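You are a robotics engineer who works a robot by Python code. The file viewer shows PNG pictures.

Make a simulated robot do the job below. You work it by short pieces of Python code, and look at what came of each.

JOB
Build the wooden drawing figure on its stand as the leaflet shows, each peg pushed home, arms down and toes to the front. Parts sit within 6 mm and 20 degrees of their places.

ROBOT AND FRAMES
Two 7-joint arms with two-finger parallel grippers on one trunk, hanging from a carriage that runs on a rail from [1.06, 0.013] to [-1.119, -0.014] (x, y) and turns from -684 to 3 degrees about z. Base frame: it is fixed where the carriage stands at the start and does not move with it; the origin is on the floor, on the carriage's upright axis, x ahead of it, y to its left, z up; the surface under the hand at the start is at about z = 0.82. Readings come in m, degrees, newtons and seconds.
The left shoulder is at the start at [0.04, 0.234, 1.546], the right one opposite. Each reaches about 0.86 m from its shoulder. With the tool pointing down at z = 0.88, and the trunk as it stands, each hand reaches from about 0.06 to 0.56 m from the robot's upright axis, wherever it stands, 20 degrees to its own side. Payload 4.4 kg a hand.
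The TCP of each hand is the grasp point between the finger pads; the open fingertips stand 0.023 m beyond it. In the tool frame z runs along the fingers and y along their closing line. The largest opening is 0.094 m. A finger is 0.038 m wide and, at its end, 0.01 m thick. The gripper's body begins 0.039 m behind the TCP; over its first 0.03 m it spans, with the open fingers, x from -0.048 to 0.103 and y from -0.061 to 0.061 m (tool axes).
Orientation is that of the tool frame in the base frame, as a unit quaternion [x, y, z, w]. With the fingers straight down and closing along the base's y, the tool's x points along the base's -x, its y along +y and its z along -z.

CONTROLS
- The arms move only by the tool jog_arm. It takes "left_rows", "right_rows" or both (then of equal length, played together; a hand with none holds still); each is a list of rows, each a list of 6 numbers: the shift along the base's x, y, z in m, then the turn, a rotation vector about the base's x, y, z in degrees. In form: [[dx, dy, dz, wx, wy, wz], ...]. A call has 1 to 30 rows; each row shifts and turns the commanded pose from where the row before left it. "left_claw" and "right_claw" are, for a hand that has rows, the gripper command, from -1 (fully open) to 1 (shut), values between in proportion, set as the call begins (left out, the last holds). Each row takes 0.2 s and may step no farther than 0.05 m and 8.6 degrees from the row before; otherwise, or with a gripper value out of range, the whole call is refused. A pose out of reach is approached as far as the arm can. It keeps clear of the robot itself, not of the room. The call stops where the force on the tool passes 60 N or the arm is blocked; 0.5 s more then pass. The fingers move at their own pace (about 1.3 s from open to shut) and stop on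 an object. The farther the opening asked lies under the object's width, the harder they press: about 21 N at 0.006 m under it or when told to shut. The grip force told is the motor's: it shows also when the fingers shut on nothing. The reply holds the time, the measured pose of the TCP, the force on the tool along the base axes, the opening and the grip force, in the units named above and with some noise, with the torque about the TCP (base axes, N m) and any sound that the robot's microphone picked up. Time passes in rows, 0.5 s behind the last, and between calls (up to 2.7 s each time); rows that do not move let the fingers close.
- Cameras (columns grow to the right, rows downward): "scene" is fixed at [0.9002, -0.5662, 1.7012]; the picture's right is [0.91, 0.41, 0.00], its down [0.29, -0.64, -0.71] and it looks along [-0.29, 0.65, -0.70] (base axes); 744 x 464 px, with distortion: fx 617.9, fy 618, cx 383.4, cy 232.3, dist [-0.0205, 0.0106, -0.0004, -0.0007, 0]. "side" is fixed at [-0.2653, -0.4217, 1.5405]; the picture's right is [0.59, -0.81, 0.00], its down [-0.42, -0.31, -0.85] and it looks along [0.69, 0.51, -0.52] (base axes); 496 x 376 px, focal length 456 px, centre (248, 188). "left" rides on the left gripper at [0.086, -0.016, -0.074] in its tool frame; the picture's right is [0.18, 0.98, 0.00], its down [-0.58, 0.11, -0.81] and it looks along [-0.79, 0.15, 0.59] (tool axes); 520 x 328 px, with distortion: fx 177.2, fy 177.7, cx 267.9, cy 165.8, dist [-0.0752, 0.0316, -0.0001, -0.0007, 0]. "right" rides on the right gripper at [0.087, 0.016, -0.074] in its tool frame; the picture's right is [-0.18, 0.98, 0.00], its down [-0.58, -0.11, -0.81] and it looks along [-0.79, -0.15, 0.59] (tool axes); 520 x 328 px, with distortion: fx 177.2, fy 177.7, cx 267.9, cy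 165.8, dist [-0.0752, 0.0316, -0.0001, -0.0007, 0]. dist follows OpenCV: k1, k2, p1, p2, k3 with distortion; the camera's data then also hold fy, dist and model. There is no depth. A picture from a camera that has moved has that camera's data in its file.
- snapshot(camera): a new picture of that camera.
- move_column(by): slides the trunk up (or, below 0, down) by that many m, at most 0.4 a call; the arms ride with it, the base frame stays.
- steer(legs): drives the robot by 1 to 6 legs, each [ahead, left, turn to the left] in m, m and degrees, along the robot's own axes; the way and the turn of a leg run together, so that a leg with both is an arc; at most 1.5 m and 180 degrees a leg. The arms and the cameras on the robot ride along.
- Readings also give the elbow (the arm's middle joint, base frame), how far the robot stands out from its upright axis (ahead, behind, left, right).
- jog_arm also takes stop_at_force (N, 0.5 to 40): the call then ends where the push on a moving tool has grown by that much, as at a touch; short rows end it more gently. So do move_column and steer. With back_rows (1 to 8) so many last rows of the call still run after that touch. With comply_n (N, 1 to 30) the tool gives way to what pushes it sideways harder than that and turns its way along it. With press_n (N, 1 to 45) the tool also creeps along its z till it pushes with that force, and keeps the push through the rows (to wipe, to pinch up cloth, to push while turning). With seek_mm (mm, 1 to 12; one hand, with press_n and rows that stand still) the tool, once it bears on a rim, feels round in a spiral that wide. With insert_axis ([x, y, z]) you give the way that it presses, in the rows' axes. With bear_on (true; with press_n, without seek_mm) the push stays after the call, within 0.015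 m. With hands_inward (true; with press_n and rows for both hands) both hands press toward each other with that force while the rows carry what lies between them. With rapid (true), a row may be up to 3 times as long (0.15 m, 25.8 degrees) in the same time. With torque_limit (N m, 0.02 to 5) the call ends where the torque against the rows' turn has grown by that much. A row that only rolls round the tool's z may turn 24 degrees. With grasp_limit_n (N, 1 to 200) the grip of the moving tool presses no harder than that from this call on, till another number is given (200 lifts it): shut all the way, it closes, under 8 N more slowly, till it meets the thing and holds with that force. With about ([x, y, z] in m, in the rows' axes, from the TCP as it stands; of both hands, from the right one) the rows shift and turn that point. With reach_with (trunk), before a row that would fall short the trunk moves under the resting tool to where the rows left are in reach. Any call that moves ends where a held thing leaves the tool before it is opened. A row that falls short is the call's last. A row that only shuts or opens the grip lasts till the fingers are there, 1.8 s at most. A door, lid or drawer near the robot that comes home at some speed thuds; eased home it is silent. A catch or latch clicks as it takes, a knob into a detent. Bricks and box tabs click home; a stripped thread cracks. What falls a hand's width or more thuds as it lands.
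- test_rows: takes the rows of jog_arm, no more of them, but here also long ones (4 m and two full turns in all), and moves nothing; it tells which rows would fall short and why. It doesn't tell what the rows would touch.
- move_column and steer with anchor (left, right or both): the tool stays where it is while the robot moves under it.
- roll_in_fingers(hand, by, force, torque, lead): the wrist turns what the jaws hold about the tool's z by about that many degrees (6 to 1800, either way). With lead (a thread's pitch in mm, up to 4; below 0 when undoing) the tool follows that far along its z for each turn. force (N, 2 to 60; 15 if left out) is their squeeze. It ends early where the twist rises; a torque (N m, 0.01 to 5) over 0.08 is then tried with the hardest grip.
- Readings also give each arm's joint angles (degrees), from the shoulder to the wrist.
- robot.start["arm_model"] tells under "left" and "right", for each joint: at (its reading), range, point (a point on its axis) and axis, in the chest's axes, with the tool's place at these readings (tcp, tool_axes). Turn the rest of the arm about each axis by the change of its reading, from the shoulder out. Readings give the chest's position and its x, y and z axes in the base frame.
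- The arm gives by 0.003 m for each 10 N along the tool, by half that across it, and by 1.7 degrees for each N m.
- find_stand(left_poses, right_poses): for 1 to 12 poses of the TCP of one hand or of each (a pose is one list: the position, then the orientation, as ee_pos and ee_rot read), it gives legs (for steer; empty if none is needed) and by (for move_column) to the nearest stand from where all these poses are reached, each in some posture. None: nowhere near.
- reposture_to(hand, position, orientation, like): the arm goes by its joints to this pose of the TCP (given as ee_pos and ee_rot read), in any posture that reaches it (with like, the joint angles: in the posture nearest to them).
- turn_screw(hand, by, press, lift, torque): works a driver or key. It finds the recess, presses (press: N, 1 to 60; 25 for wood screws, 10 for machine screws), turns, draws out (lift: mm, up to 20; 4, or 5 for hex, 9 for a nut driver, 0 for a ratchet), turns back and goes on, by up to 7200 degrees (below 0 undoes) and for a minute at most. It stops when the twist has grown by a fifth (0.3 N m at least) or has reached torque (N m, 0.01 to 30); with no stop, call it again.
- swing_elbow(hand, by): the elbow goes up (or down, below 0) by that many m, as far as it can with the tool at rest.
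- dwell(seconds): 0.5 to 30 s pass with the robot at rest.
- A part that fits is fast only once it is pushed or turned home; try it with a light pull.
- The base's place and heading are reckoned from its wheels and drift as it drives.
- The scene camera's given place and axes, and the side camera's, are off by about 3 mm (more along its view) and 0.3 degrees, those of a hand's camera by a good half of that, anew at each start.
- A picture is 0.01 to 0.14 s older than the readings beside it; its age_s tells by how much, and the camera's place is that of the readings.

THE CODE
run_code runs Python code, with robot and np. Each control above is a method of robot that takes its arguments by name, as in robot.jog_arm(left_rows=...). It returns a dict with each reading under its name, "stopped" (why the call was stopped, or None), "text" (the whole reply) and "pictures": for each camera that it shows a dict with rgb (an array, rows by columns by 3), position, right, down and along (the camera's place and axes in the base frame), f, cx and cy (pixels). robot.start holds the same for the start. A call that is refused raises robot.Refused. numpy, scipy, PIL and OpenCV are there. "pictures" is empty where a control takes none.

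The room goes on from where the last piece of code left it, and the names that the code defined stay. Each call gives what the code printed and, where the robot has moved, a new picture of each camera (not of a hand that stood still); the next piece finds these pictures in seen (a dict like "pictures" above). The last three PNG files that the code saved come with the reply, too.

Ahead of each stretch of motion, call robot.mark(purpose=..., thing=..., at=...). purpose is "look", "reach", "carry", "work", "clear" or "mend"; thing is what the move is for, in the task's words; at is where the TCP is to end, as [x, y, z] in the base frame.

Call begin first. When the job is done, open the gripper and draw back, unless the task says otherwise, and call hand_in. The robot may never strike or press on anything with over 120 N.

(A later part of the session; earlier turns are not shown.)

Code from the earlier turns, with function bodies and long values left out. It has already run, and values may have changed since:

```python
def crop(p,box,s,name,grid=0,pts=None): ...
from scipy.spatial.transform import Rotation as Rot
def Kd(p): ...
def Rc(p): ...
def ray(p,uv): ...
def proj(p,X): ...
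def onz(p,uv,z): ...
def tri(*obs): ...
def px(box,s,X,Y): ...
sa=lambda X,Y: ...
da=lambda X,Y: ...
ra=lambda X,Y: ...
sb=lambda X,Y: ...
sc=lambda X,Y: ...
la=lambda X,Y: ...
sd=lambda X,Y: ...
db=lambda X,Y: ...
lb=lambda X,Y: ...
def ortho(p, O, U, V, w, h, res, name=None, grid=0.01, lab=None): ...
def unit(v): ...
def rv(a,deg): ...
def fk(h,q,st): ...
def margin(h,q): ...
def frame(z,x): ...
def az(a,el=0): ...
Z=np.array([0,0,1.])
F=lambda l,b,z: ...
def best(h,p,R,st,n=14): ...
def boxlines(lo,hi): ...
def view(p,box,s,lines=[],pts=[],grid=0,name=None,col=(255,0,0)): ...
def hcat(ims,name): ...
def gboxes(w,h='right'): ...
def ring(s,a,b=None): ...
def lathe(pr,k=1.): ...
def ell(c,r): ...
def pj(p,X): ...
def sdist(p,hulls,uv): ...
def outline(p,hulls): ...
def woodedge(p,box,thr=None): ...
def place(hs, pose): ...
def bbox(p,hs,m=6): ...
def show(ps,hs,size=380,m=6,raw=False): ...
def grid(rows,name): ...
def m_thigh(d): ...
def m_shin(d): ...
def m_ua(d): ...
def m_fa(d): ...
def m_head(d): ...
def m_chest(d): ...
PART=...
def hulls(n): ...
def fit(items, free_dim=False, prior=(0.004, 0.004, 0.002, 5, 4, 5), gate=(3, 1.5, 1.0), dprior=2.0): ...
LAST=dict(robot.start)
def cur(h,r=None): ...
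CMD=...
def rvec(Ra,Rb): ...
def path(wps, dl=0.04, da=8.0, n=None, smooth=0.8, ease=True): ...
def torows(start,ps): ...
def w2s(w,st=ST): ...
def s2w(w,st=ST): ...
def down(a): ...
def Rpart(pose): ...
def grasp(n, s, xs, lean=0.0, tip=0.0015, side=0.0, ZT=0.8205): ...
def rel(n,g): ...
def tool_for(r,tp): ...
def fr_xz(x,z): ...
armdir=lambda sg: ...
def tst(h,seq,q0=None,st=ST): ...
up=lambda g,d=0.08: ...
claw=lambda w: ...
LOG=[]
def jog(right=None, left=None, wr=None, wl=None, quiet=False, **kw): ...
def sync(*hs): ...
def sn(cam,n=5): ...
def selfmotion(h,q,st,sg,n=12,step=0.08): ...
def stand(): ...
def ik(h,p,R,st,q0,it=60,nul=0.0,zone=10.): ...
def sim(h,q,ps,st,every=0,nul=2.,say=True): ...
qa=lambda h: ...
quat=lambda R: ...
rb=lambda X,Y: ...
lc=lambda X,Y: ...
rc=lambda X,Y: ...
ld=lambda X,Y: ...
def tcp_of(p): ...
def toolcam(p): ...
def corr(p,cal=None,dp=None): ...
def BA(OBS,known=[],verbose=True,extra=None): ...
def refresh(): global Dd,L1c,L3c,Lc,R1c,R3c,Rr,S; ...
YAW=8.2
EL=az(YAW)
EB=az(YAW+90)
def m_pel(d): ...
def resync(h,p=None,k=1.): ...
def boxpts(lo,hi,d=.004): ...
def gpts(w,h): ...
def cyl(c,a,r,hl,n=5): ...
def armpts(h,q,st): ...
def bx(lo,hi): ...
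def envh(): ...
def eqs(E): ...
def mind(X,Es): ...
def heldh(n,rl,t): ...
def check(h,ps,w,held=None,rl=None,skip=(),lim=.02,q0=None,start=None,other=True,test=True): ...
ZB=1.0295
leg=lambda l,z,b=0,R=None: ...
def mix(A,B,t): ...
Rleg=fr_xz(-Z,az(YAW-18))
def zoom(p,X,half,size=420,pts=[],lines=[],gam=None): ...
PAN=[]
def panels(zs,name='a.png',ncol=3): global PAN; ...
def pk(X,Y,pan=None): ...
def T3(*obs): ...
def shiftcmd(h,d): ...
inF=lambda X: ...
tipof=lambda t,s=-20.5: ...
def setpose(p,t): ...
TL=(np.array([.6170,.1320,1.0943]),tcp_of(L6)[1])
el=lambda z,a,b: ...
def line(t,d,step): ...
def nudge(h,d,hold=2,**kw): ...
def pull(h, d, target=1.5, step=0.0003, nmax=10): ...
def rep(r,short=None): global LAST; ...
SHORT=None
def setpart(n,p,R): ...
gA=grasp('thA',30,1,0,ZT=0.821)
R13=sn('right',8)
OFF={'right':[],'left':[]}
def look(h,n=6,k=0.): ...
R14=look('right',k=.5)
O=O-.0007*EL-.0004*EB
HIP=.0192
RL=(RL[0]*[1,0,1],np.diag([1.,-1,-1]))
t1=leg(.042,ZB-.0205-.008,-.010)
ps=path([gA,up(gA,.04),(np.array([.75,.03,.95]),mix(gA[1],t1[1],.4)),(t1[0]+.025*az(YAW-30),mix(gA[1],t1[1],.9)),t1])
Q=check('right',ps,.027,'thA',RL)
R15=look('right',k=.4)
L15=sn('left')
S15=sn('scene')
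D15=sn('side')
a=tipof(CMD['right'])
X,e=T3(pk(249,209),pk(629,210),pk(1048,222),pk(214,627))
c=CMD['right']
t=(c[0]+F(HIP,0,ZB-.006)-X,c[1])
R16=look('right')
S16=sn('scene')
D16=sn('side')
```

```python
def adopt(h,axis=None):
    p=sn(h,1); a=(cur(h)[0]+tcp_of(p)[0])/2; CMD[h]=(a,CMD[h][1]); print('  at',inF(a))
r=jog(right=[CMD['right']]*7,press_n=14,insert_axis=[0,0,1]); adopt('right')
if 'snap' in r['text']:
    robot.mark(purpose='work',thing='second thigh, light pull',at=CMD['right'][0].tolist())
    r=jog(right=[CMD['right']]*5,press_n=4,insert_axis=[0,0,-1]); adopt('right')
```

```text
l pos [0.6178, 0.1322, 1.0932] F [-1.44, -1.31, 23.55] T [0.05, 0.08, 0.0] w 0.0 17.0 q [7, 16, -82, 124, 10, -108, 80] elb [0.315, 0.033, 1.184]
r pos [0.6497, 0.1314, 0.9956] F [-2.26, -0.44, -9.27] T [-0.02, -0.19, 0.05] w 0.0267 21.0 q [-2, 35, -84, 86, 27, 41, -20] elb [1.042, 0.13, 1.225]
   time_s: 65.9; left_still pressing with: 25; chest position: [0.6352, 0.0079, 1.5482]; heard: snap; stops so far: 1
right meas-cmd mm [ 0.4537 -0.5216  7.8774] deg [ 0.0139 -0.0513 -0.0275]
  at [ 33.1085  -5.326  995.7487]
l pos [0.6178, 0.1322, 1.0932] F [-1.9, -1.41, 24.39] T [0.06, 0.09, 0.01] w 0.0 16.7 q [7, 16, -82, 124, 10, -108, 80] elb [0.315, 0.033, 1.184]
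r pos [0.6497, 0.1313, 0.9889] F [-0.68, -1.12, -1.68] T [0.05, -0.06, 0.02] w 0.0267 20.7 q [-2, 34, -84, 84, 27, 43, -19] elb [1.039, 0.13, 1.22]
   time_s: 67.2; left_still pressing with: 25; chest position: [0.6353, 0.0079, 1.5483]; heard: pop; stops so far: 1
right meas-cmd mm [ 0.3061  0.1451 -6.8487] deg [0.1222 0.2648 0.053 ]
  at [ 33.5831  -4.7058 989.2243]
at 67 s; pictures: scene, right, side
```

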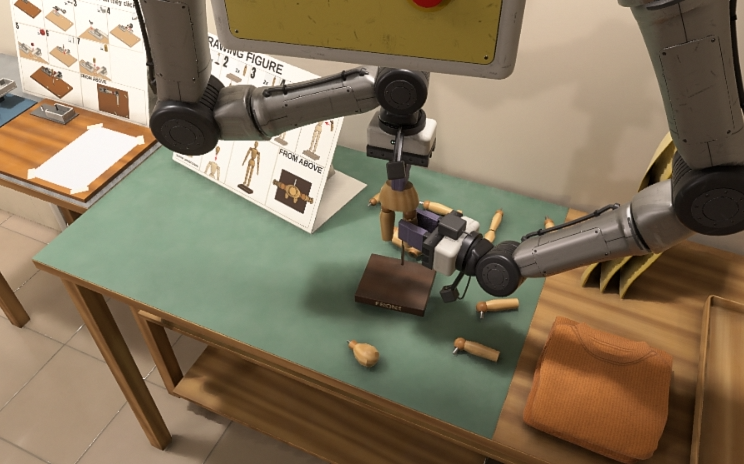

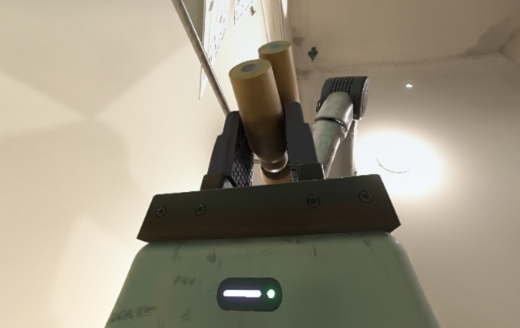

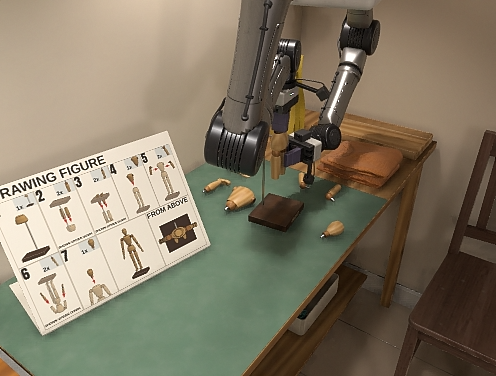

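```python
robot.mark(purpose='mend',thing='second thigh, drawn clear and pressed home again',at=(CMD['right'][0]+.0065*Z).tolist())
c=CMD['right']; lo=(c[0]-.007*Z,c[1]); hi=(c[0]+.003*Z,c[1])
r=jog(right=[lo,lo]+line(lo,.010*Z,.004)+[hi])
robot.mark(purpose='work',thing='second thigh, peg pressed home',at=(hi[0]+.0035*Z).tolist())
r=jog(right=[CMD['right']]*9,press_n=12.5,insert_axis=[0,0,1]); adopt('right')
print(r['text'])
```

```text
l pos [0.6178, 0.1322, 1.0932] F [-2.2, -2.4, 24.5] T [0.08, 0.06, -0.04] w 0.0 16.0 q [7, 16, -82, 124, 10, -108, 80] elb [0.318, 0.03, 1.182]
r pos [0.651, 0.1309, 0.9916] F [0.0, 1.0, -1.1] T [0.02, 0.05, 0.01] w 0.0267 20.4 q [-2, 35, -84, 85, 27, 42, -19] elb [1.042, 0.131, 1.224]
   time_s: 68.5; left_still pressing with: 25; chest position: [0.6354, 0.008, 1.5483]; stops so far: 1
right meas-cmd mm [ 1.2248 -0.9365 -0.6243] deg [-0.0392  0.2784 -0.1086]
l pos [0.6178, 0.1322, 1.0932] F [-1.52, -1.04, 23.71] T [0.03, 0.08, 0.02] w 0.0 16.1 q [7, 16, -82, 124, 10, -108, 80] elb [0.314, 0.031, 1.184]
r pos [0.6504, 0.1313, 0.9981] F [-1.4, -0.26, -9.67] T [-0.02, -0.21, 0.02] w 0.027 21.0 q [-2, 35, -84, 87, 27, 41, -20] elb [1.046, 0.13, 1.225]
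   time_s: 70.6; left_still pressing with: 25; chest position: [0.6353, 0.0078, 1.5482]; heard: snap; stops so far: 1
right meas-cmd mm [ 0.6248 -0.5365  5.8757] deg [-0.0669 -0.0445 -0.1083]
  at [ 34.0519  -5.1831 998.9993]
time_s: 70.6
left_ee_pos: [0.6178, 0.1322, 1.0932]
left_ee_rot: [0.754, -0.657, -0.001, 0.0]
left_contact_force: [-1.5, -1.2, 24.7]
left_mean force: [-1.52, -1.04, 23.71]
left_still pressing with: 25
left_ft_torque: [0.03, 0.08, 0.02]
left_grip_width: 0.0
left_gripper_force: 16.1
left_joint angles: [7.3, 16.0, -81.5, 123.6, 10.1, -108.5, 80.3]
left_elbow: [0.3143, 0.0311, 1.1844]
right_ee_pos: [0.6504, 0.1313, 0.9981]
right_ee_rot: [0.705, -0.062, -0.704, -0.06]
right_contact_force: [-2.6, -2.1, -13.3]
right_mean force: [-1.4, -0.26, -9.67]
right_ft_torque: [-0.02, -0.21, 0.02]
right_grip_width: 0.027
right_gripper_force: 21.0
right_joint angles: [-2.4, 35.4, -83.7, 87.3, 27.0, 40.9, -19.6]
right_elbow: [1.0463, 0.1295, 1.2252]
right joints allow a turn about the tool's z of: [210.0, -210.0]
trunk travel left (down, up): [-0.684, 0.086]
robot x, y, heading: [0.6368, 0.0095, 102.4]
stands out: [0.267, 0.094, 0.377, 0.5]
chest position: [0.6353, 0.0078, 1.5482]
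chest axes: [[-0.2173, 0.9761, 0.0], [-0.9761, -0.2173, 0.0005], [0.0005, 0.0001, 1.0]]
heard: snap
stops so far: 1
at 71 s; pictures: scene, right, side
```

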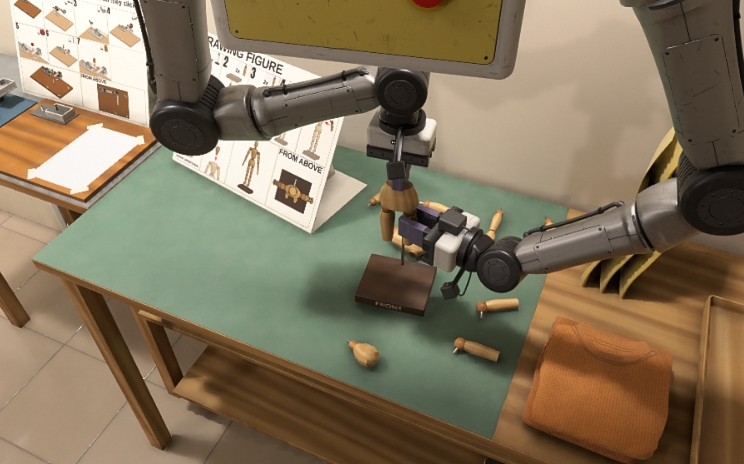

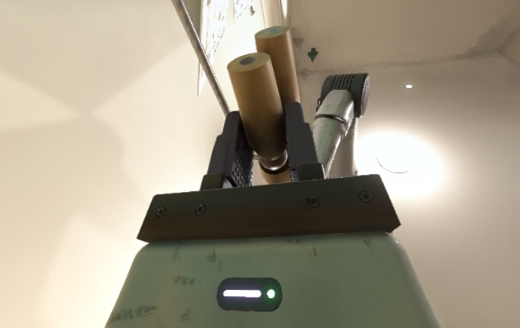

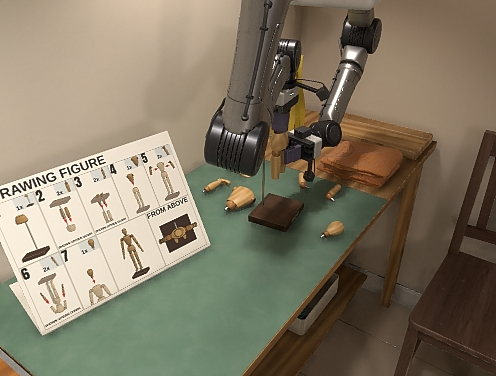

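```python
def pull(h,d,first=.0018,target=3.,step=.0005,nmax=8):
    global SHORT
    d=unit(d); SHORT=h; ok=None; tot=0
    for i in range(nmax):
        s=first if i==0 else step; tot+=s
        r=nudge(h,d*s,hold=2); f=-np.array(r[h+'_mean force'])@d
        if 'pop' in r['text']: print('POP'); ok=False; break
        if f>target: print('HOLDS',f,'after',tot); ok=True; break
    SHORT=None; return ok
robot.mark(purpose='work',thing='second thigh, light pull',at=CMD['right'][0].tolist())
ok=pull('right',-Z)
```

```text
r [0.6503, 0.1313, 0.9981] F [-0.35, -1.52, -3.55] T [0.01, -0.01, -0.01] 0.0271 None None
right meas-cmd mm [-0.0073 -0.1309  0.9007] deg [ 0.0139 -0.0513 -0.0275]
r [0.6503, 0.1314, 0.998] F [-0.31, -2.02, 2.85] T [0.02, 0.02, 0.03] 0.0271 None None
right meas-cmd mm [-0.0073 -0.0309  1.3007] deg [-0.053   0.117  -0.1084]
r [0.6507, 0.1309, 0.9971] F [-0.17, -0.95, 1.59] T [-0.01, -0.03, 0.01] 0.0271 pop None
right meas-cmd mm [ 0.3927 -0.5309  0.9007] deg [ 0.0277  0.1101 -0.0277]
POP
at 73 s; pictures: scene, right, side
```

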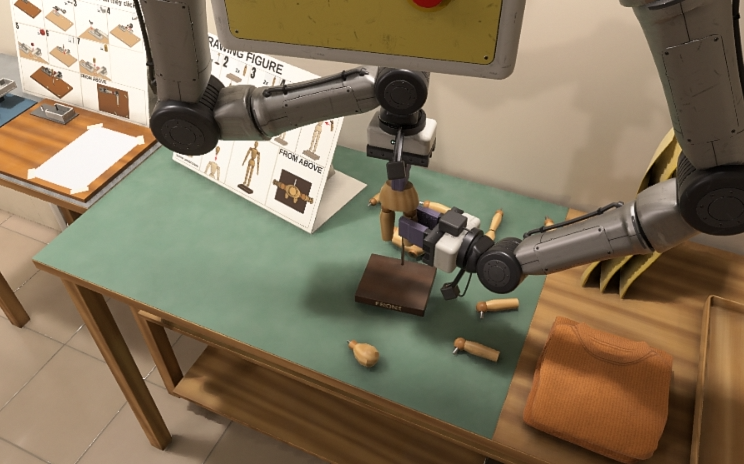

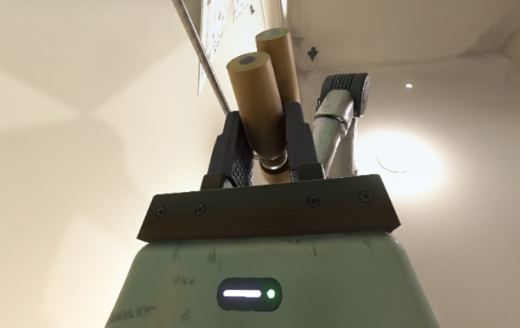

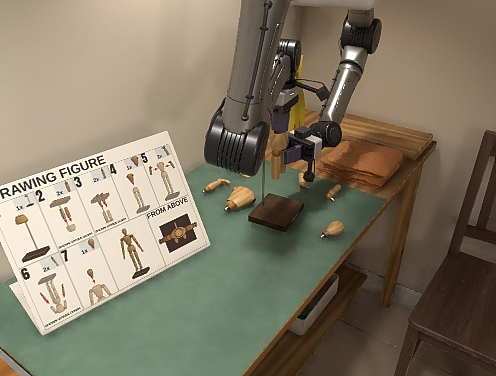

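```python
robot.mark(purpose='mend',thing='second thigh, drawn clear and pressed home again',at=(CMD['right'][0]+.002*Z).tolist())
shiftcmd('right',[0,0,1.0]); c=CMD['right']; lo=(c[0]-.012*Z,c[1]); hi=(c[0]-.003*Z,c[1])
r=jog(right=line(c,-.012*Z,.006)+[lo]+line(lo,.009*Z,.005))
def seat(h,d,dist,force=6.,step=.0012):
    c=CMD[h]; d=unit(d); r=jog(**{h:line(c,d*dist,step)},stop_at_force=force)
    if r['stopped']:
        a=(cur(h)[0]+tcp_of(sn(h,1))[0])/2; s=(a-c[0])@d; CMD[h]=(c[0]+d*s,c[1]); print('  went',round(s*1000,1),'mm')
    return r
robot.mark(purpose='work',thing='second thigh, peg pressed home',at=(hi[0]+.004*Z).tolist())
r=seat('right',Z,.008)
def lightpull(h,d,dist=.002,g=4.):
    r=jog(**{h:[CMD[h]]*2},grasp_limit_n=g)
    if r[h+'_gripper_force']>g+2: print('grip not eased'); return None
    r=jog(**{h:line(CMD[h],unit(d)*dist,.0007)}); return 'pop' not in r['text']
if 'snap' in r['text']:
    robot.mark(purpose='work',thing='second thigh, light pull',at=(CMD['right'][0]-.002*Z).tolist())
    Ra=sn('right'); print(lightpull('right',-Z)); Rb=sn('right')
    hcat([view(corr(p),(210,20,320,190),5) for p in(Ra,Rb)],'a.png')
```

```text
l pos [0.6178, 0.1323, 1.0932] F [-0.9, -2.3, 24.1] T [0.02, 0.12, 0.0] w 0.0 16.3 q [7, 16, -82, 124, 10, -108, 80] elb [0.314, 0.03, 1.184]
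r pos [0.6501, 0.1303, 0.9945] F [1.0, 1.3, 1.1] T [-0.07, 0.0, -0.01] w 0.0271 20.6 q [-2, 35, -84, 86, 26, 42, -19] elb [1.042, 0.127, 1.223]
   time_s: 74.2; left_still pressing with: 25; chest position: [0.6355, 0.0081, 1.5483]; stops so far: 1
right meas-cmd mm [-0.2073 -1.1309  0.3007] deg [-0.309  -0.0238 -0.1891]
l pos [0.6178, 0.1323, 1.0932] F [0.0, -1.7, 24.8] T [0.05, 0.14, 0.03] w 0.0 16.2 q [7, 16, -82, 124, 10, -108, 80] elb [0.318, 0.029, 1.185]
r pos [0.6499, 0.1309, 0.9989] F [-1.2, 0.8, -2.3] T [-0.01, -0.02, -0.03] w 0.0271 21.2 q [-3, 35, -84, 87, 26, 41, -19] elb [1.046, 0.131, 1.223]
   time_s: 76.1; left_still pressing with: 25; chest position: [0.6353, 0.008, 1.5483]; heard: snap; stops so far: 1; stopped in row 7 (right hand): the force on the tool changed by as much as was asked; the commanded pose now lies on the row's line, as far along as the tool got
right meas-cmd mm [-0.4073 -0.5309 -3.2993] deg [-0.0599  0.0364  0.06  ]
  went 5.5 mm
l pos [0.6178, 0.1323, 1.0932] F [0.13, -2.1, 23.99] T [0.04, 0.08, -0.02] w 0.0 16.4 q [7, 16, -82, 124, 10, -108, 80] elb [0.318, 0.029, 1.185]
r pos [0.6499, 0.1309, 0.9989] F [-2.16, 0.74, -1.41] T [-0.01, -0.03, 0.0] w 0.0278 4.7 q [-3, 35, -84, 87, 26, 41, -19] elb [1.046, 0.131, 1.223]
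   time_s: 76.9; left_still pressing with: 25; chest position: [0.6353, 0.0081, 1.5483]; stops so far: 1
right meas-cmd mm [-0.4073 -0.5309 -0.7752] deg [ 0.0277  0.1101 -0.0277]
l pos [0.6178, 0.1323, 1.0932] F [0.5, -1.0, 24.5] T [0.05, 0.1, 0.0] w 0.0 16.6 q [7, 16, -82, 124, 10, -108, 80] elb [0.318, 0.029, 1.185]
r pos [0.6499, 0.131, 0.9988] F [-0.8, -1.4, 2.7] T [0.01, 0.03, 0.0] w 0.0279 4.4 q [-3, 35, -84, 87, 26, 41, -19] elb [1.046, 0.131, 1.223]
   time_s: 77.6; left_still pressing with: 25; chest position: [0.6354, 0.008, 1.5484]; stops so far: 1
right meas-cmd mm [-0.4073 -0.4309  1.1248] deg [0.0276 0.1103 0.1338]
True
at 78 s; pictures: scene, right, side, a.png
```

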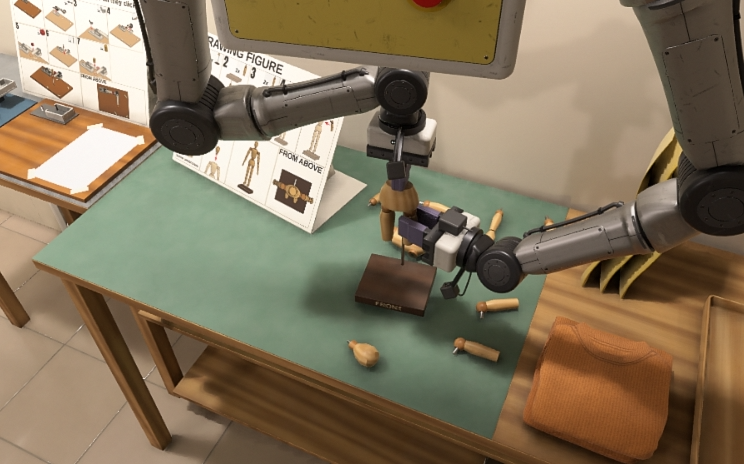

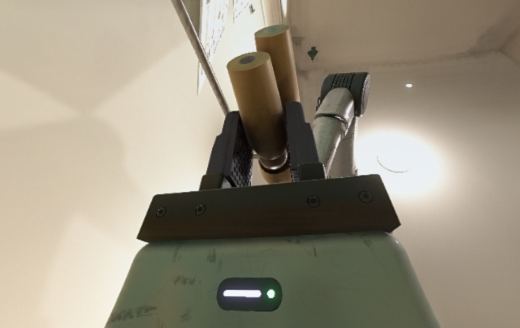

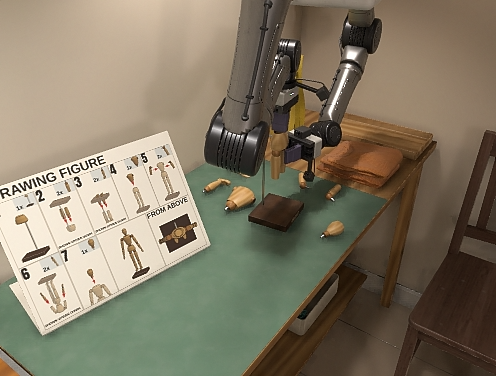

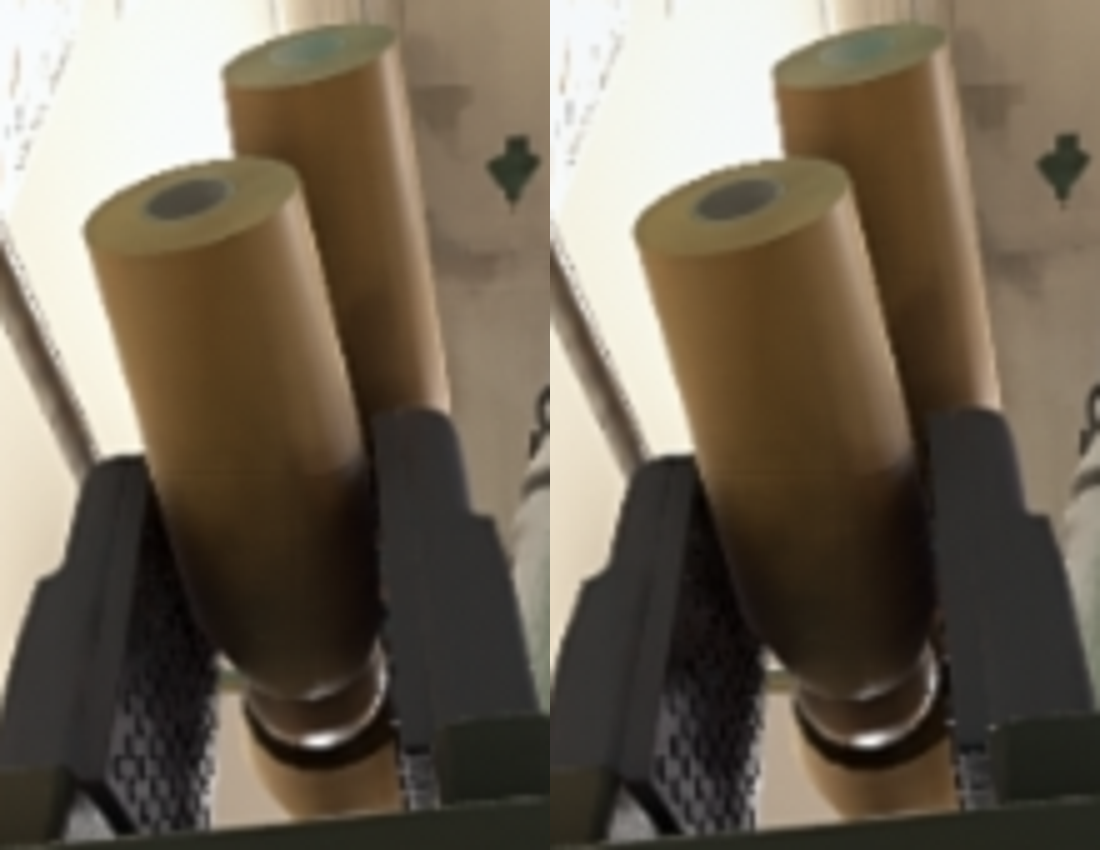

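```python
setpart('thB',F(-HIP,0,1.0205),Rleg); setpart('thA',F(HIP,0,1.0205),Rleg)
PART['sh1'][1][4]=-5.; PART['sh2'][1][4]=-5.; PART['sh1'][1][5]=PART['sh2'][1][5]=-4.
g1=grasp('sh1',27,-1,0,ZT=0.8205); print(g1[0])
c=CMD['right']; bk=-c[1][:,2]; out=(c[0]+.04*bk,c[1])
Rm=frame([-.4,.45,-.8],[-.2,-.9,-.3])
ps=path([c,out,(np.array([.745,.25,.97]),Rm),(np.array([.66,.35,.92]),mix(Rm,g1[1],.8)),up(g1,.035)])
Q=check('right',ps,.04)
print(np.round(Q[::3]))
```

```text
[0.6184 0.3592 0.8465]
right n 25 end [ -2. -23.   7.  69. 161.  65. -81.] elbow [0.7141 0.0855 1.2004] min margin 0 err 0.0872
  clear: arm-otherhand -21.4@24, finger-thA 5.5@0, finger-pel 12.5@0, body-pel 19.0@15, arm-rod 38.3@24, arm-pel 41.4@23
   every row is in reach
[[  -3.   37.  -84.   87.   26.   43.  -19.]
 [  -9.   41.  -77.   92.   39.   38.  -17.]
 [ -19.   40.  -61.   98.   60.   25.  -23.]
 [ -26.   36.  -47.  105.  118.   17.  -68.]
 [ -14.   41.  -57.  109.  154.   37.  -76.]
 [  -2.   37.  -65.  106.  164.   51.  -62.]
 [  -8.   22.  -44.   99.  164.   61.  -69.]
 [ -12.  -22.    5.   88.  164.   65. -103.]
 [  -2.  -23.    7.   69.  161.   65.  -81.]]
at 78 s; pictures: scene, side
```

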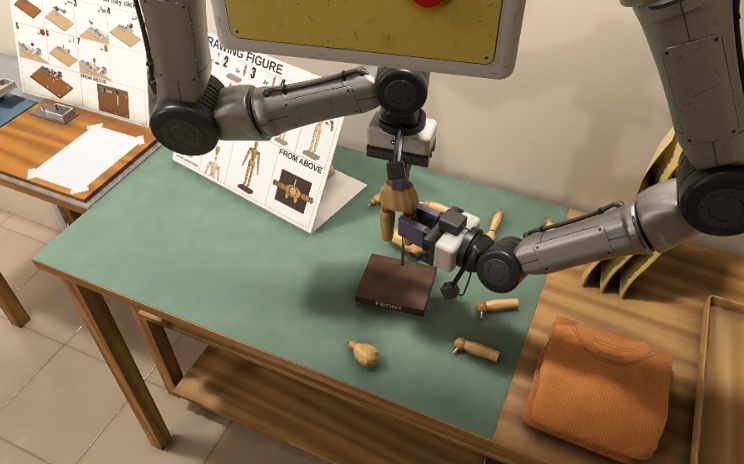

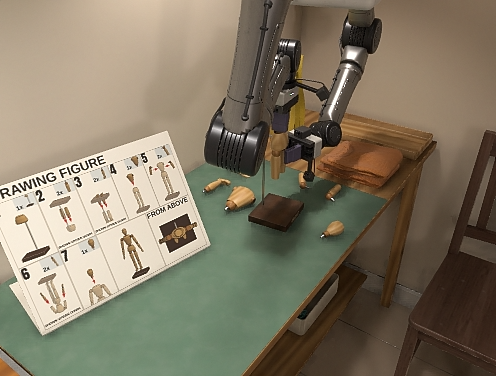

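```python
ps=path([c,out,(np.array([.735,.22,.97]),frame([-.25,0,-1],az(-25))),(np.array([.70,.33,.93]),down(-120)),up(g1,.035)],da=8.5)
Q=check('right',ps,.04)
print(np.round(Q[::3]))
Q=check('right',path([ps[-1],g1]),.04,q0=Q[-1],start=ps[-1])
ZK=.9488; Rsh=fr_xz(-Z,EL); print('toes',-Rsh[:,1])
RL=rel('sh1',g1); print(RL)
shin=lambda l,ztip,b=0: tool_for(RL,(F(l,b,ztip-.018),Rsh))
t1=shin(.055,ZK-.004,-.006)
ps2=path([g1,up(g1,.035),(np.array([.70,.29,.90]),mix(g1[1],t1[1],.3)),(F(.085,.07,.905),mix(g1[1],t1[1],.75)),t1])
Q=check('right',ps2,.021,'sh1',RL,q0=Q[-1],start=g1)
Q=check('right',path([t1,shin(-HIP,ZK-.005),shin(-HIP,ZK+.010)],dl=.01,smooth=0),.036,'sh1',RL,q0=Q[-1],start=t1)
```

```text
right n 30 end [ -2. -18.   0.  69. -14. -67. 104.] elbow [0.7374 0.0886 1.1917] min margin 4 err 0.0
  clear: arm-otherhand -10.5@29, finger-thA 5.6@0, finger-pel 12.5@0, finger-sh1 19.2@29, arm-rod 42.7@29
   every row is in reach
[[ -3.  37. -84.  87.  26.  43. -19.]
 [ -9.  44. -74.  99.  37.  19. -25.]
 [-26.  36. -42. 109.  34. -23. -28.]
 [-25.  28. -35. 113.  19. -58. -17.]
 [-22.  20. -30. 109.  12. -71.  -3.]
 [-21.  10. -22. 105.   6. -74.  12.]
 [-18.   1. -15.  99.  -2. -77.  28.]
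 [-14.  -8.  -8.  93.  -9. -79.  45.]
 [-10. -15.  -1.  84. -14. -75.  65.]
 [ -5. -18.   1.  75. -15. -70.  90.]]
right n 1 end [  1. -16.  -0.  59. -13. -60. 106.] elbow [0.7443 0.1124 1.1897] min margin 7 err 0.0
  clear: arm-otherhand -4.4@0, finger-table 0.9@0, finger-sh1 9.1@0, arm-rod 48.6@0
toes [ 0.1426 -0.9898 -0.    ]
(array([ 0.027 , -0.    ,  0.0148]), array([[-1.    ,  0.    , -0.    ],
       [-0.    ,  0.9976,  0.0698],
       [ 0.    ,  0.0698, -0.9976]]))
right n 13 end [-20.  -6.  12.  55.  85. -92.  34.] elbow [ 0.849  -0.0081  1.1879] min margin 7 err 0.0
  clear: arm-otherhand -4.5@0, arm-sweater 4.6@11, body-ua1 6.7@12, part-table 8.2@0, finger-table 10.3@0, arm-table 12.0@12, part-base 14.5@10, part-thA 18.5@12, arm-ua1 19.0@12, arm-ua2 46.6@12, arm-rod 48.9@0, arm-bag 49.2@8
right n 10 end [-21. -12.   9.  59.  82. -87.  36.] elbow [ 0.8084 -0.0211  1.195 ] min margin 11 err 0.0
  clear: part-thB -8.6@9, arm-ua1 4.5@6, part-thA 4.9@2, body-ua1 6.6@1, finger-rod 8.3@8, body-base 10.4@7, body-thA 10.7@9, arm-sweater 11.2@0, arm-table 11.6@6, part-base 14.4@7, finger-thA 15.7@9, finger-thB 15.7@9, arm-base 33.4@7, arm-ua2 44.1@4
at 78 s; pictures: scene, side
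```

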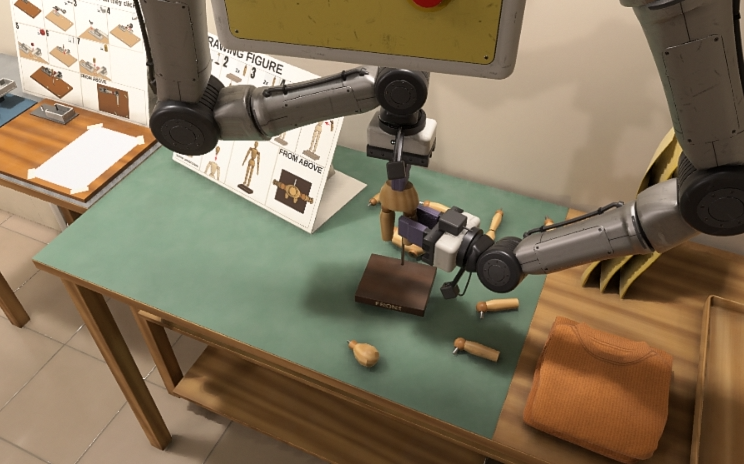

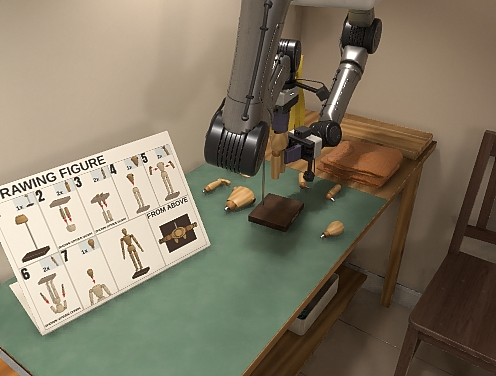

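```python
g1=grasp('sh1',33,-1,13,ZT=0.821); RL=rel('sh1',g1); print(g1[0],RL[0])
st=stand(); pre=up(g1,.04)
q,e=ik('right',*pre,st,[10,0,-40,70,10,-70,130],200); print(q,e)
sm=selfmotion('right',q,st,1,8,.15)
def jcheck(h,q0,q1,w,n=16,**kw):
    ps=[];E=envh(); st=stand(); o='left' if h=='right' else 'right'; t=CMD[o]
    E['otherhand']=[bx(*b)@t[1].T+t[0] for b in gboxes(LAST[o+'_grip_width'],o)]+[cyl(t[0]-.162*t[1][:,2],t[1][:,2],.06,.045)]; Es=eqs(E); out={}
    for i,s in enumerate(np.linspace(0,1,n)):
        q=q0*(1-s)+q1*s; t=fk(h,q,st)[:2]; f,b=gpts(w,h)
        if i%3==0: print('   ',t[0],t[1][:,2])
        for g,X in {'finger':f@t[1].T+t[0],'body':b@t[1].T+t[0],'arm':armpts(h,q,st)}.items():
            for nme,e in Es.items():
                d=mind(X,e)
                if d<.05 and d<out.get((g,nme),(9,))[0]: out[g,nme]=(d,i)
    print('  clear:',', '.join('%s-%s %.1f@%d'%(g,n,d*1000,i) for (g,n),(d,i) in sorted(out.items(),key=lambda a:a[1][0])))
for k in(1,4):
    print('== k',k); q1=sm[k]
    Q=check('right',path([pre,g1]),.04,q0=q1,start=pre)
    t1=shin(.05,ZK-.004,-.004)
    ps2=path([g1,up(g1,.035),(np.array([.69,.29,.905]),mix(g1[1],t1[1],.3)),(F(.08,.07,.905),mix(g1[1],t1[1],.75)),t1])
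    Q=check('right',ps2,.021,'sh1',RL,q0=Q[-1],start=g1)
    Q=check('right',path([t1,shin(-HIP,ZK-.005),shin(-HIP,ZK+.010)],dl=.01,smooth=0),.036,'sh1',RL,q0=Q[-1],start=t1)
```

```text
[0.6207 0.3593 0.8478] [0.0322 0.     0.0093]
[  7.6019   1.3177 -40.6318  66.6608   0.7638 -77.6854 139.2207] 1.9442215914739255e-05
   [ 10.   4. -46.  67.   5. -77. 143.] [0.8383 0.1815 1.1824] 0.0
   [ 12.   6. -52.  67.   9. -77. 147.] [0.847  0.1969 1.186 ] 0.0
   [ 15.   8. -57.  67.  14. -76. 150.] [0.854  0.2127 1.1906] 0.0
   [ 18.   9. -63.  67.  18. -75. 154.] [0.8594 0.2288 1.1961] 0.0
   [ 21.  10. -69.  67.  22. -74. 157.] [0.8631 0.2448 1.2026] 0.0
   [ 24.  11. -75.  67.  26. -73. 161.] [0.8651 0.2607 1.2098] 0.0
   [ 27.  12. -81.  67.  30. -71. 164.] [0.8654 0.2764 1.2178] 0.0
   [ 30.  12. -86.  67.  33. -69. 167.] [0.864  0.2916 1.2265] 0.0
== k 1
right n 2 end [ 14.   2. -52.  54.   9. -68. 146.] elbow [0.8217 0.2027 1.1891] min margin 25 err 0.0
  clear: finger-table 1.4@1, finger-sh1 9.0@1
right n 13 end [-20.  19. -35.  68. 122. -52.  36.] elbow [0.9785 0.0212 1.2016] min margin 26 err 0.0
  clear: part-table 8.2@0, finger-table 10.8@0, part-base 15.1@11, part-thA 15.5@12, arm-sweater 17.1@12, arm-ua1 40.9@12, arm-table 45.9@12
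right n 10 end [-19.  14. -39.  71. 118. -45.  41.] elbow [0.9488 0.0188 1.193 ] min margin 36 err 0.0
  clear: part-thB -8.6@9, body-pel -1.1@9, body-thA 2.6@7, part-thA 4.9@1, finger-rod 8.2@7, finger-thA 9.6@9, part-base 14.4@6, finger-thB 17.2@9, arm-sweater 20.3@0, arm-ua1 28.2@7, arm-base 43.8@7, arm-table 44.5@6
== k 4
right n 2 end [ 21.   6. -69.  54.  22. -66. 155.] elbow [0.8342 0.2405 1.2013] min margin 16 err 0.0
  clear: finger-table 1.4@1, finger-sh1 9.0@1
right n 13 end [  23.   25. -128.   68.   55.   51.  155.] elbow [0.9631 0.2462 1.2203] min margin 15 err 0.0
  clear: arm-bag 6.5@9, part-table 8.2@0, finger-table 10.8@0, part-base 15.1@11, part-thA 15.5@12, arm-sweater 21.7@12, arm-ua1 33.6@12
right n 10 end [  24.   21. -124.   71.   59.   44.  151.] elbow [0.9333 0.2458 1.2118] min margin 17 err 0.0
  clear: part-thB -8.6@9, body-pel -1.1@9, body-thA 2.6@7, part-thA 4.9@1, finger-rod 8.2@7, finger-thA 9.6@9, part-base 14.4@6, finger-thB 17.2@9, arm-bag 22.2@0, arm-sweater 26.4@0, arm-ua1 31.6@3, arm-base 43.8@7, arm-table 49.2@6
at 78 s; pictures: none, as the robot has not moved
```

```python
g1=grasp('sh1',31,-1,8,ZT=0.821); RL=rel('sh1',g1); print(g1[0],RL[0])
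pre=up(g1,.05)
q1,e=ik('right',*pre,st,[7,1,-40,67,1,-77,139],200); print(q1,e)
out=(c[0]+.045*bk,c[1]); qo=check('right',path([c,out],dl=.025),.04)[-1]
jcheck('right',qo,q1,.04)
Q=check('right',path([pre,g1]),.04,q0=q1,start=pre)
t1=shin(.045,ZK-.004,-.004)
ps2=path([g1,up(g1,.035),(np.array([.70,.29,.90]),mix(g1[1],t1[1],.2)),(F(.08,.04,.905),mix(g1[1],t1[1],.65)),t1])
Q=check('right',ps2,.021,'sh1',RL,q0=Q[-1],start=g1); print(np.round(Q[::2]))
Q=check('right',path([t1,shin(-HIP,ZK-.005),shin(-HIP,ZK+.010)],dl=.01,smooth=0),.036,'sh1',RL,q0=Q[-1],start=t1)
```

```text
[0.6203 0.3593 0.8464] [0.0307 0.     0.0107]
[  5.8315   2.8019 -38.8244  71.1144   3.9358 -76.1767 136.8606] 5.544627795942898e-06
right n 3 end [ -4.  40. -84.  87.  26.  46. -19.] elbow [1.0701 0.1278 1.2413] min margin 57 err 0.0
  clear: finger-thA 5.5@0, finger-pel 12.5@0
   every row is in reach
    [0.6947 0.1238 0.9977] [-0.9854  0.17   -0.0007]
    [0.6368 0.1829 0.9457] [-0.9431  0.1623 -0.2902]
    [0.6041 0.25   0.9073] [-0.7924  0.215  -0.5708]
    [0.5959 0.3102 0.8858] [-0.5444  0.2504 -0.8006]
    [0.6052 0.3491 0.882 ] [-0.2411  0.192  -0.9513]
    [0.6203 0.3593 0.8964] [ 0.0523  0.0028 -0.9986]
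  clear: finger-thA -11.4@2, finger-rod -2.4@4, body-rod -2.3@8, finger-chest 1.8@7, body-thA 4.4@4, finger-sh1 11.7@11, finger-thB 15.2@2, body-thB 22.5@8, finger-table 25.2@10, body-base 27.3@4, finger-pel 27.9@1, body-pel 28.7@3, body-chest 33.9@8, body-ua1 39.0@2, body-ua2 40.9@1, body-table 42.1@3, arm-thA 42.5@6, finger-base 45.7@5, arm-pel 46.8@6, arm-rod 48.2@7
right n 2 end [  9.  -0. -39.  56.   4. -65. 136.] elbow [0.8169 0.1732 1.1822] min margin 23 err 0.0
  clear: finger-table 1.4@1, finger-sh1 9.0@1
right n 14 end [-21.  13. -27.  63. 118. -62.  35.] elbow [0.9497 0.011  1.1951] min margin 24 err 0.0
  clear: part-table 8.0@0, finger-table 10.6@0, part-thA 12.5@12, part-base 14.4@11, arm-sweater 16.5@13, body-ua1 18.4@13, arm-ua1 30.7@13, arm-table 32.5@13
[[  8.   1. -39.  62.   4. -70. 137.]
 [ -3.  10. -36.  81.  12. -69. 133.]
 [-12.  18. -33.  91.  25. -59. 126.]
 [-17.  22. -34.  91.  42. -46. 115.]
 [-19.  25. -38.  88.  71. -34.  92.]
 [-22.  21. -33.  79. 101. -41.  58.]
 [-22.  15. -28.  67. 115. -57.  38.]]
right n 9 end [-21.   9. -31.  66. 114. -55.  38.] elbow [0.922  0.0048 1.1904] min margin 31 err 0.0
  clear: part-thB -8.6@8, part-thA 4.8@1, body-thA 6.7@8, finger-rod 8.2@6, body-pel 8.3@8, finger-thA 12.3@8, part-base 14.4@6, body-base 16.8@6, finger-thB 17.0@8, body-ua1 18.5@0, arm-sweater 19.4@0, arm-ua1 19.4@6, arm-table 31.5@6, arm-base 38.7@6
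at 78 s; pictures: scene, side
```

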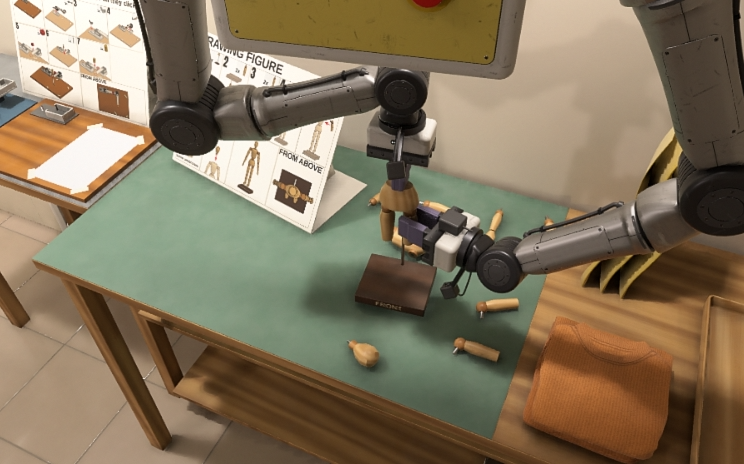

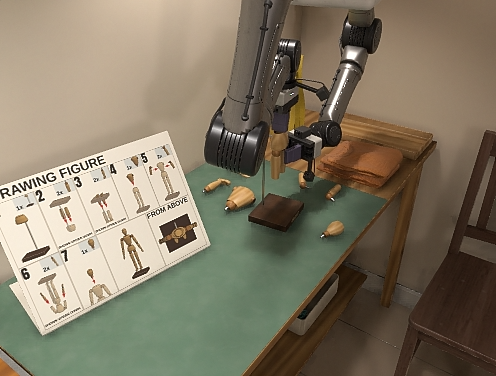

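```python
via=(np.array([.715,.30,.97]),frame([-.1,0.05,-1],az(-45)))
ps=path([out,(np.array([.73,.21,.975]),mix(c[1],frame([-.1,0,-1],az(-15)),.6)),via],da=8.5)
Q=check('right',ps,.04,q0=qo,start=out); print(np.round(Q[::2]))
jcheck('right',Q[-1],q1,.04)
```

```text
right n 13 end [-12.  18. -32. 105.  10. -79.   2.] elbow [0.9653 0.0715 1.1899] min margin 34 err 0.0
  clear: 
[[ -4.  41. -83.  90.  27.  41. -19.]
 [ -6.  45. -76.  99.  35.  19. -24.]
 [-16.  44. -58. 105.  38.  -7. -30.]
 [-21.  38. -44. 109.  29. -31. -24.]
 [-20.  31. -37. 110.  20. -50. -13.]
 [-16.  23. -34. 109.  14. -67.  -4.]
 [-12.  18. -32. 105.  10. -79.   2.]]
    [0.715 0.3   0.97 ] [-0.0994  0.0497 -0.9938]
    [0.6976 0.3131 0.9496] [-0.0715  0.0367 -0.9968]
    [0.679  0.3255 0.9319] [-0.0429  0.0246 -0.9988]
    [0.6596 0.3373 0.9171] [-0.0131  0.0144 -0.9998]
    [0.6399 0.3485 0.9053] [ 0.0185  0.0068 -0.9998]
    [0.6203 0.3593 0.8964] [ 0.0523  0.0028 -0.9986]
  clear: finger-sh1 33.1@15, body-rod 34.8@6, finger-chest 36.4@11
at 78 s; pictures: none, as the robot has not moved
```

```python
robot.mark(purpose='clear',thing='second thigh',at=out[0].tolist())
r=jog(right=[c],wr=.041)
r=jog(right=path([c,out],dl=.025),grasp_limit_n=200)
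R17=look('right',8,k=.6);S17=sn('scene');D17=sn('side')
kn=[F(-HIP,0,ZK),F(HIP,0,ZK)]
panels([zoom(R17,F(0,0,ZK),40,size=560,pts=kn),zoom(S17,F(0,0,.98),28,size=560,pts=kn),zoom(D17,F(0,0,.98),20,size=560,pts=kn)],ncol=3); PK17=PAN
assert not any('pop' in l['text'] or 'thud' in l['text'] for l in LOG[-2:])
robot.mark(purpose='reach',thing='first shin',at=g1[0].tolist())
r=jog(right=ps)
r=robot.reposture_to(hand='right',position=pre[0].tolist(),orientation=quat(pre[1]),like=q1.tolist()); rep(r); CMD['right']=pre
R18=look('right',8,k=.3)
grid([show([corr(R18)],hulls('sh1'),600,15,True)],'b.png')
```

```text
l pos [0.6178, 0.1323, 1.0932] F [-1.04, -1.57, 24.21] T [0.03, 0.07, 0.01] w 0.0 16.6 q [7, 16, -82, 124, 10, -108, 80] elb [0.314, 0.03, 1.182]
r pos [0.6492, 0.1314, 0.9969] F [-0.59, -0.38, 1.89] T [-0.01, -0.03, -0.02] w 0.041 0.1 q [-3, 35, -84, 86, 26, 42, -19] elb [1.044, 0.128, 1.221]
   time_s: 78.4; left_still pressing with: 25; chest position: [0.6355, 0.008, 1.5482]; stops so far: 1
right meas-cmd mm [-1.1073 -0.0309 -0.7752] deg [-0.0392  0.2784 -0.1086]
l pos [0.6178, 0.1323, 1.0932] F [-1.1, -2.7, 23.1] T [0.02, 0.07, 0.06] w 0.0 16.7 q [7, 16, -82, 124, 10, -108, 80] elb [0.314, 0.03, 1.182]
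r pos [0.6954, 0.1222, 0.9962] F [0.6, 0.1, 0.6] T [0.01, -0.02, -0.02] w 0.041 0.0 q [-4, 40, -84, 87, 25, 46, -18] elb [1.072, 0.125, 1.241]
   time_s: 79.4; left_still pressing with: 25; chest position: [0.6355, 0.008, 1.5483]; stops so far: 1
right meas-cmd mm [ 0.7479 -1.58   -1.5062] deg [ 0.0277  0.1101 -0.0277]
right offset mm [ 1.2 -1.9 -0.5] deg [ 0.06  0.14 -0.05]
l pos [0.6179, 0.1323, 1.0932] F [-0.6, -1.9, 23.8] T [0.07, 0.09, 0.02] w 0.0 16.7 q [7, 16, -82, 124, 10, -109, 80] elb [0.316, 0.03, 1.184]
r pos [0.7159, 0.3014, 0.9694] F [-0.8, -0.3, 0.4] T [0.04, 0.01, 0.01] w 0.041 0.1 q [-12, 18, -32, 105, 11, -79, 2] elb [0.965, 0.072, 1.192]
   time_s: 82.4; left_still pressing with: 25; chest position: [0.6355, 0.008, 1.5476]; stops so far: 1
right meas-cmd mm [ 0.9  1.4 -0.6] deg [-0.1607 -0.1193 -0.0041]
l pos [0.6179, 0.1323, 1.0932] F [-0.3, -1.2, 24.3] T [0.07, 0.12, 0.02] w 0.0 16.4 q [7, 16, -82, 124, 10, -108, 80] elb [0.316, 0.03, 1.184]
r pos [0.619, 0.3593, 0.8957] F [0.5, -0.7, 0.7] T [-0.03, -0.02, 0.0] w 0.041 0.1 q [6, 2, -38, 71, 3, -76, 136] elb [0.838, 0.154, 1.177]
   time_s: 85.6; left_still pressing with: 25; chest position: [0.6354, 0.008, 1.548]; stops so far: 1
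right offset mm [-0.6  0.6 -0.2] deg [-0.07  0.03 -0.18]
at 86 s; pictures: scene, right, side, a.png, b.png
```

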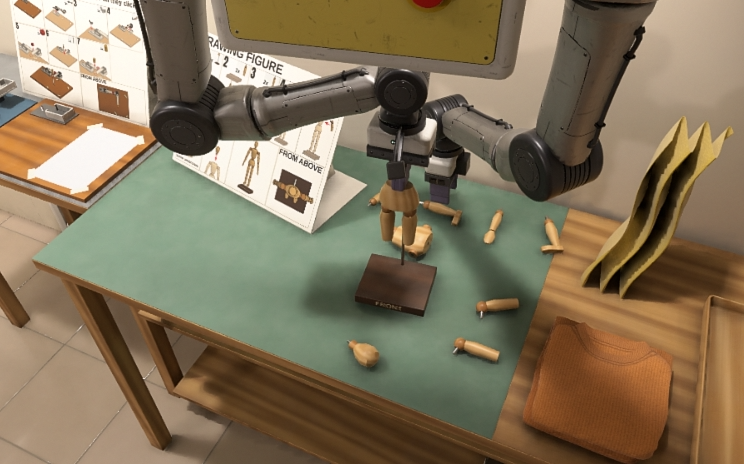

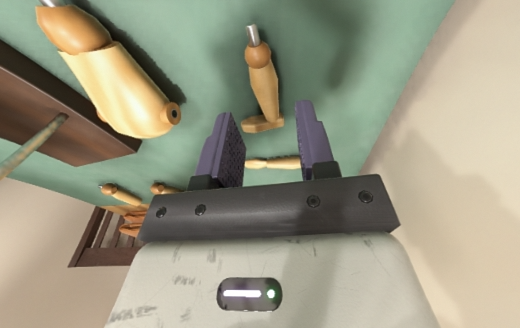

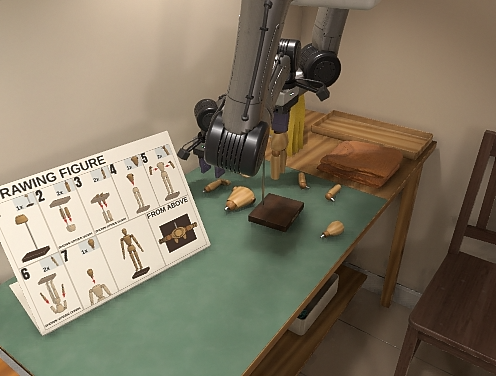

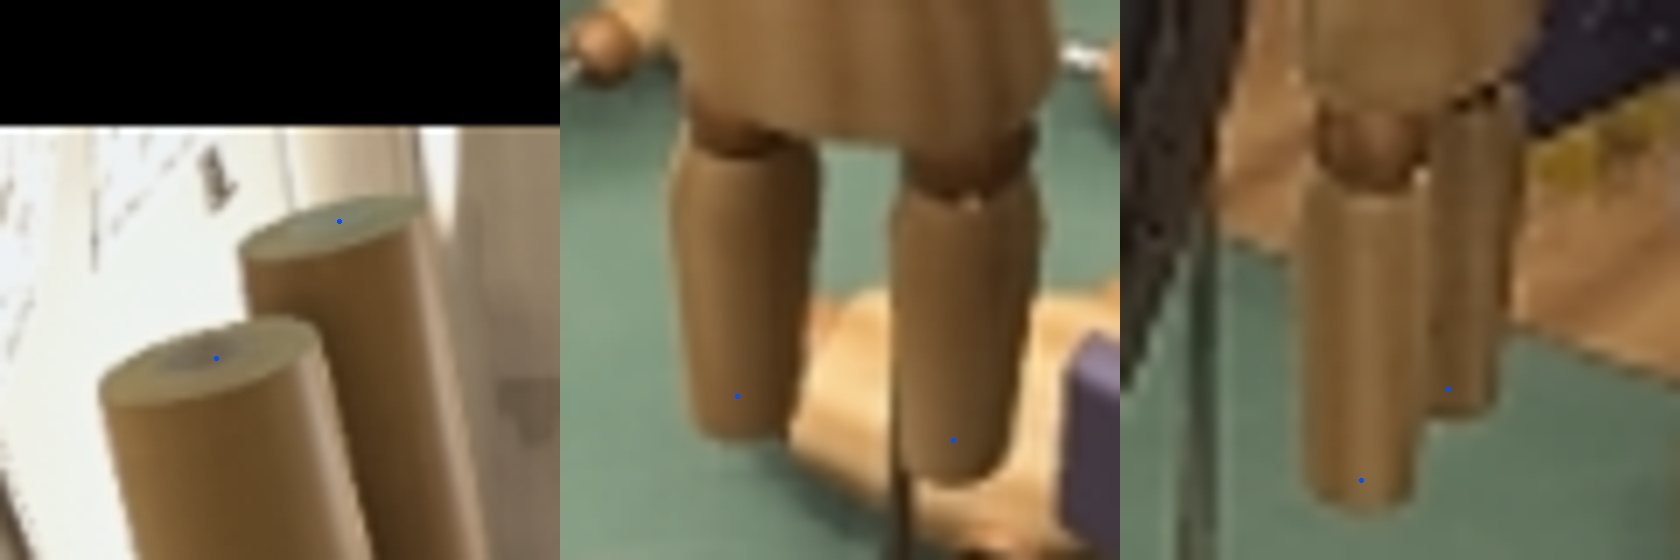

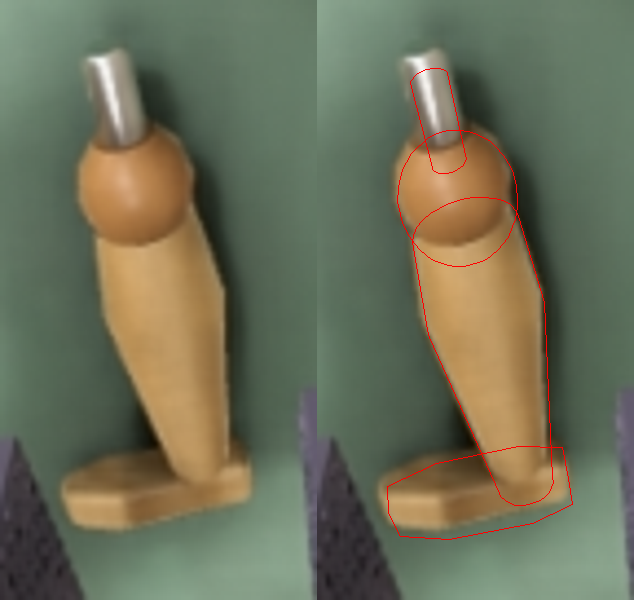

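```python
KN_=[T3(*[pk(*u,PK17) for u in us]) for us in([(335,228),(743,397),(1362,484)],[(210,362),(956,443),(1450,394)])]
for X,e in KN_: print(inF(X),e)
PART['sh1'][1][:3]+=[-.0017,-.0003,0]
g1=grasp('sh1',31,-1,8,ZT=0.821); RL=rel('sh1',g1)
r=jog(right=path([CMD['right'],g1],dl=.022)); r=jog(right=[g1],wr=0)
assert .017<LAST['right_grip_width']<.024 and LAST['right_gripper_force']>15
t1=shin(.045,ZK-.006,-.004)
ps2=path([g1,up(g1,.035),(np.array([.70,.29,.90]),mix(g1[1],t1[1],.2)),(F(.08,.04,.905),mix(g1[1],t1[1],.65)),t1])
Q=check('right',ps2,.021,'sh1',RL)
R19=look('right',6,k=.3)
grid([show([corr(R19)],hulls('sh1'),600,15,True)],'b.png')
```

```text
[-18.4887   0.2783 948.4803] [np.float64(0.6), np.float64(0.2), np.float64(0.8)]
[ 19.8093   0.0087 948.2921] [np.float64(0.6), np.float64(0.1), np.float64(0.6)]
l pos [0.6179, 0.1323, 1.0932] F [-1.1, -1.7, 23.7] T [0.08, 0.09, 0.0] w 0.0 17.1 q [7, 16, -82, 124, 10, -108, 80] elb [0.316, 0.03, 1.184]
r pos [0.6194, 0.3567, 0.8472] F [0.1, -0.1, 0.2] T [-0.05, -0.02, -0.04] w 0.041 0.0 q [8, -1, -37, 57, 2, -66, 136] elb [0.815, 0.171, 1.18]
   time_s: 86.8; left_still pressing with: 25; chest position: [0.6355, 0.008, 1.548]; stops so far: 1
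right meas-cmd mm [ 0.8403 -2.3007  0.7895] deg [ 0.033   0.1338 -0.1213]
l pos [0.6169, 0.1329, 1.0942] F [-0.96, -1.68, 24.04] T [0.03, 0.04, 0.02] w 0.0 15.6 q [7, 16, -82, 124, 10, -108, 80] elb [0.316, 0.03, 1.184]
r pos [0.6195, 0.3569, 0.8468] F [0.29, 0.02, -0.24] T [-0.01, -0.01, 0.01] w 0.0208 21.0 q [8, -1, -37, 57, 2, -66, 136] elb [0.816, 0.166, 1.181]
   time_s: 87.5; left_still pressing with: 25; chest position: [0.6355, 0.008, 1.548]; stops so far: 1
right meas-cmd mm [ 0.9403 -2.1007  0.3895] deg [ 0.0331  0.0192 -0.0068]
right n 14 end [-21.  13. -26.  62. 116. -63.  35.] elbow [0.9454 0.0093 1.194 ] min margin 23 err 0.0
  clear: part-table 8.0@0, finger-table 10.6@0, part-thA 12.6@12, part-base 13.0@12, arm-sweater 14.4@13, body-ua1 16.4@13, arm-ua1 28.7@13, arm-table 30.5@13
   every row is in reach
right offset mm [ 1.4 -1.3  0.7] deg [ 0.    0.07 -0.03]
at 88 s; pictures: scene, right, side, b.png
```

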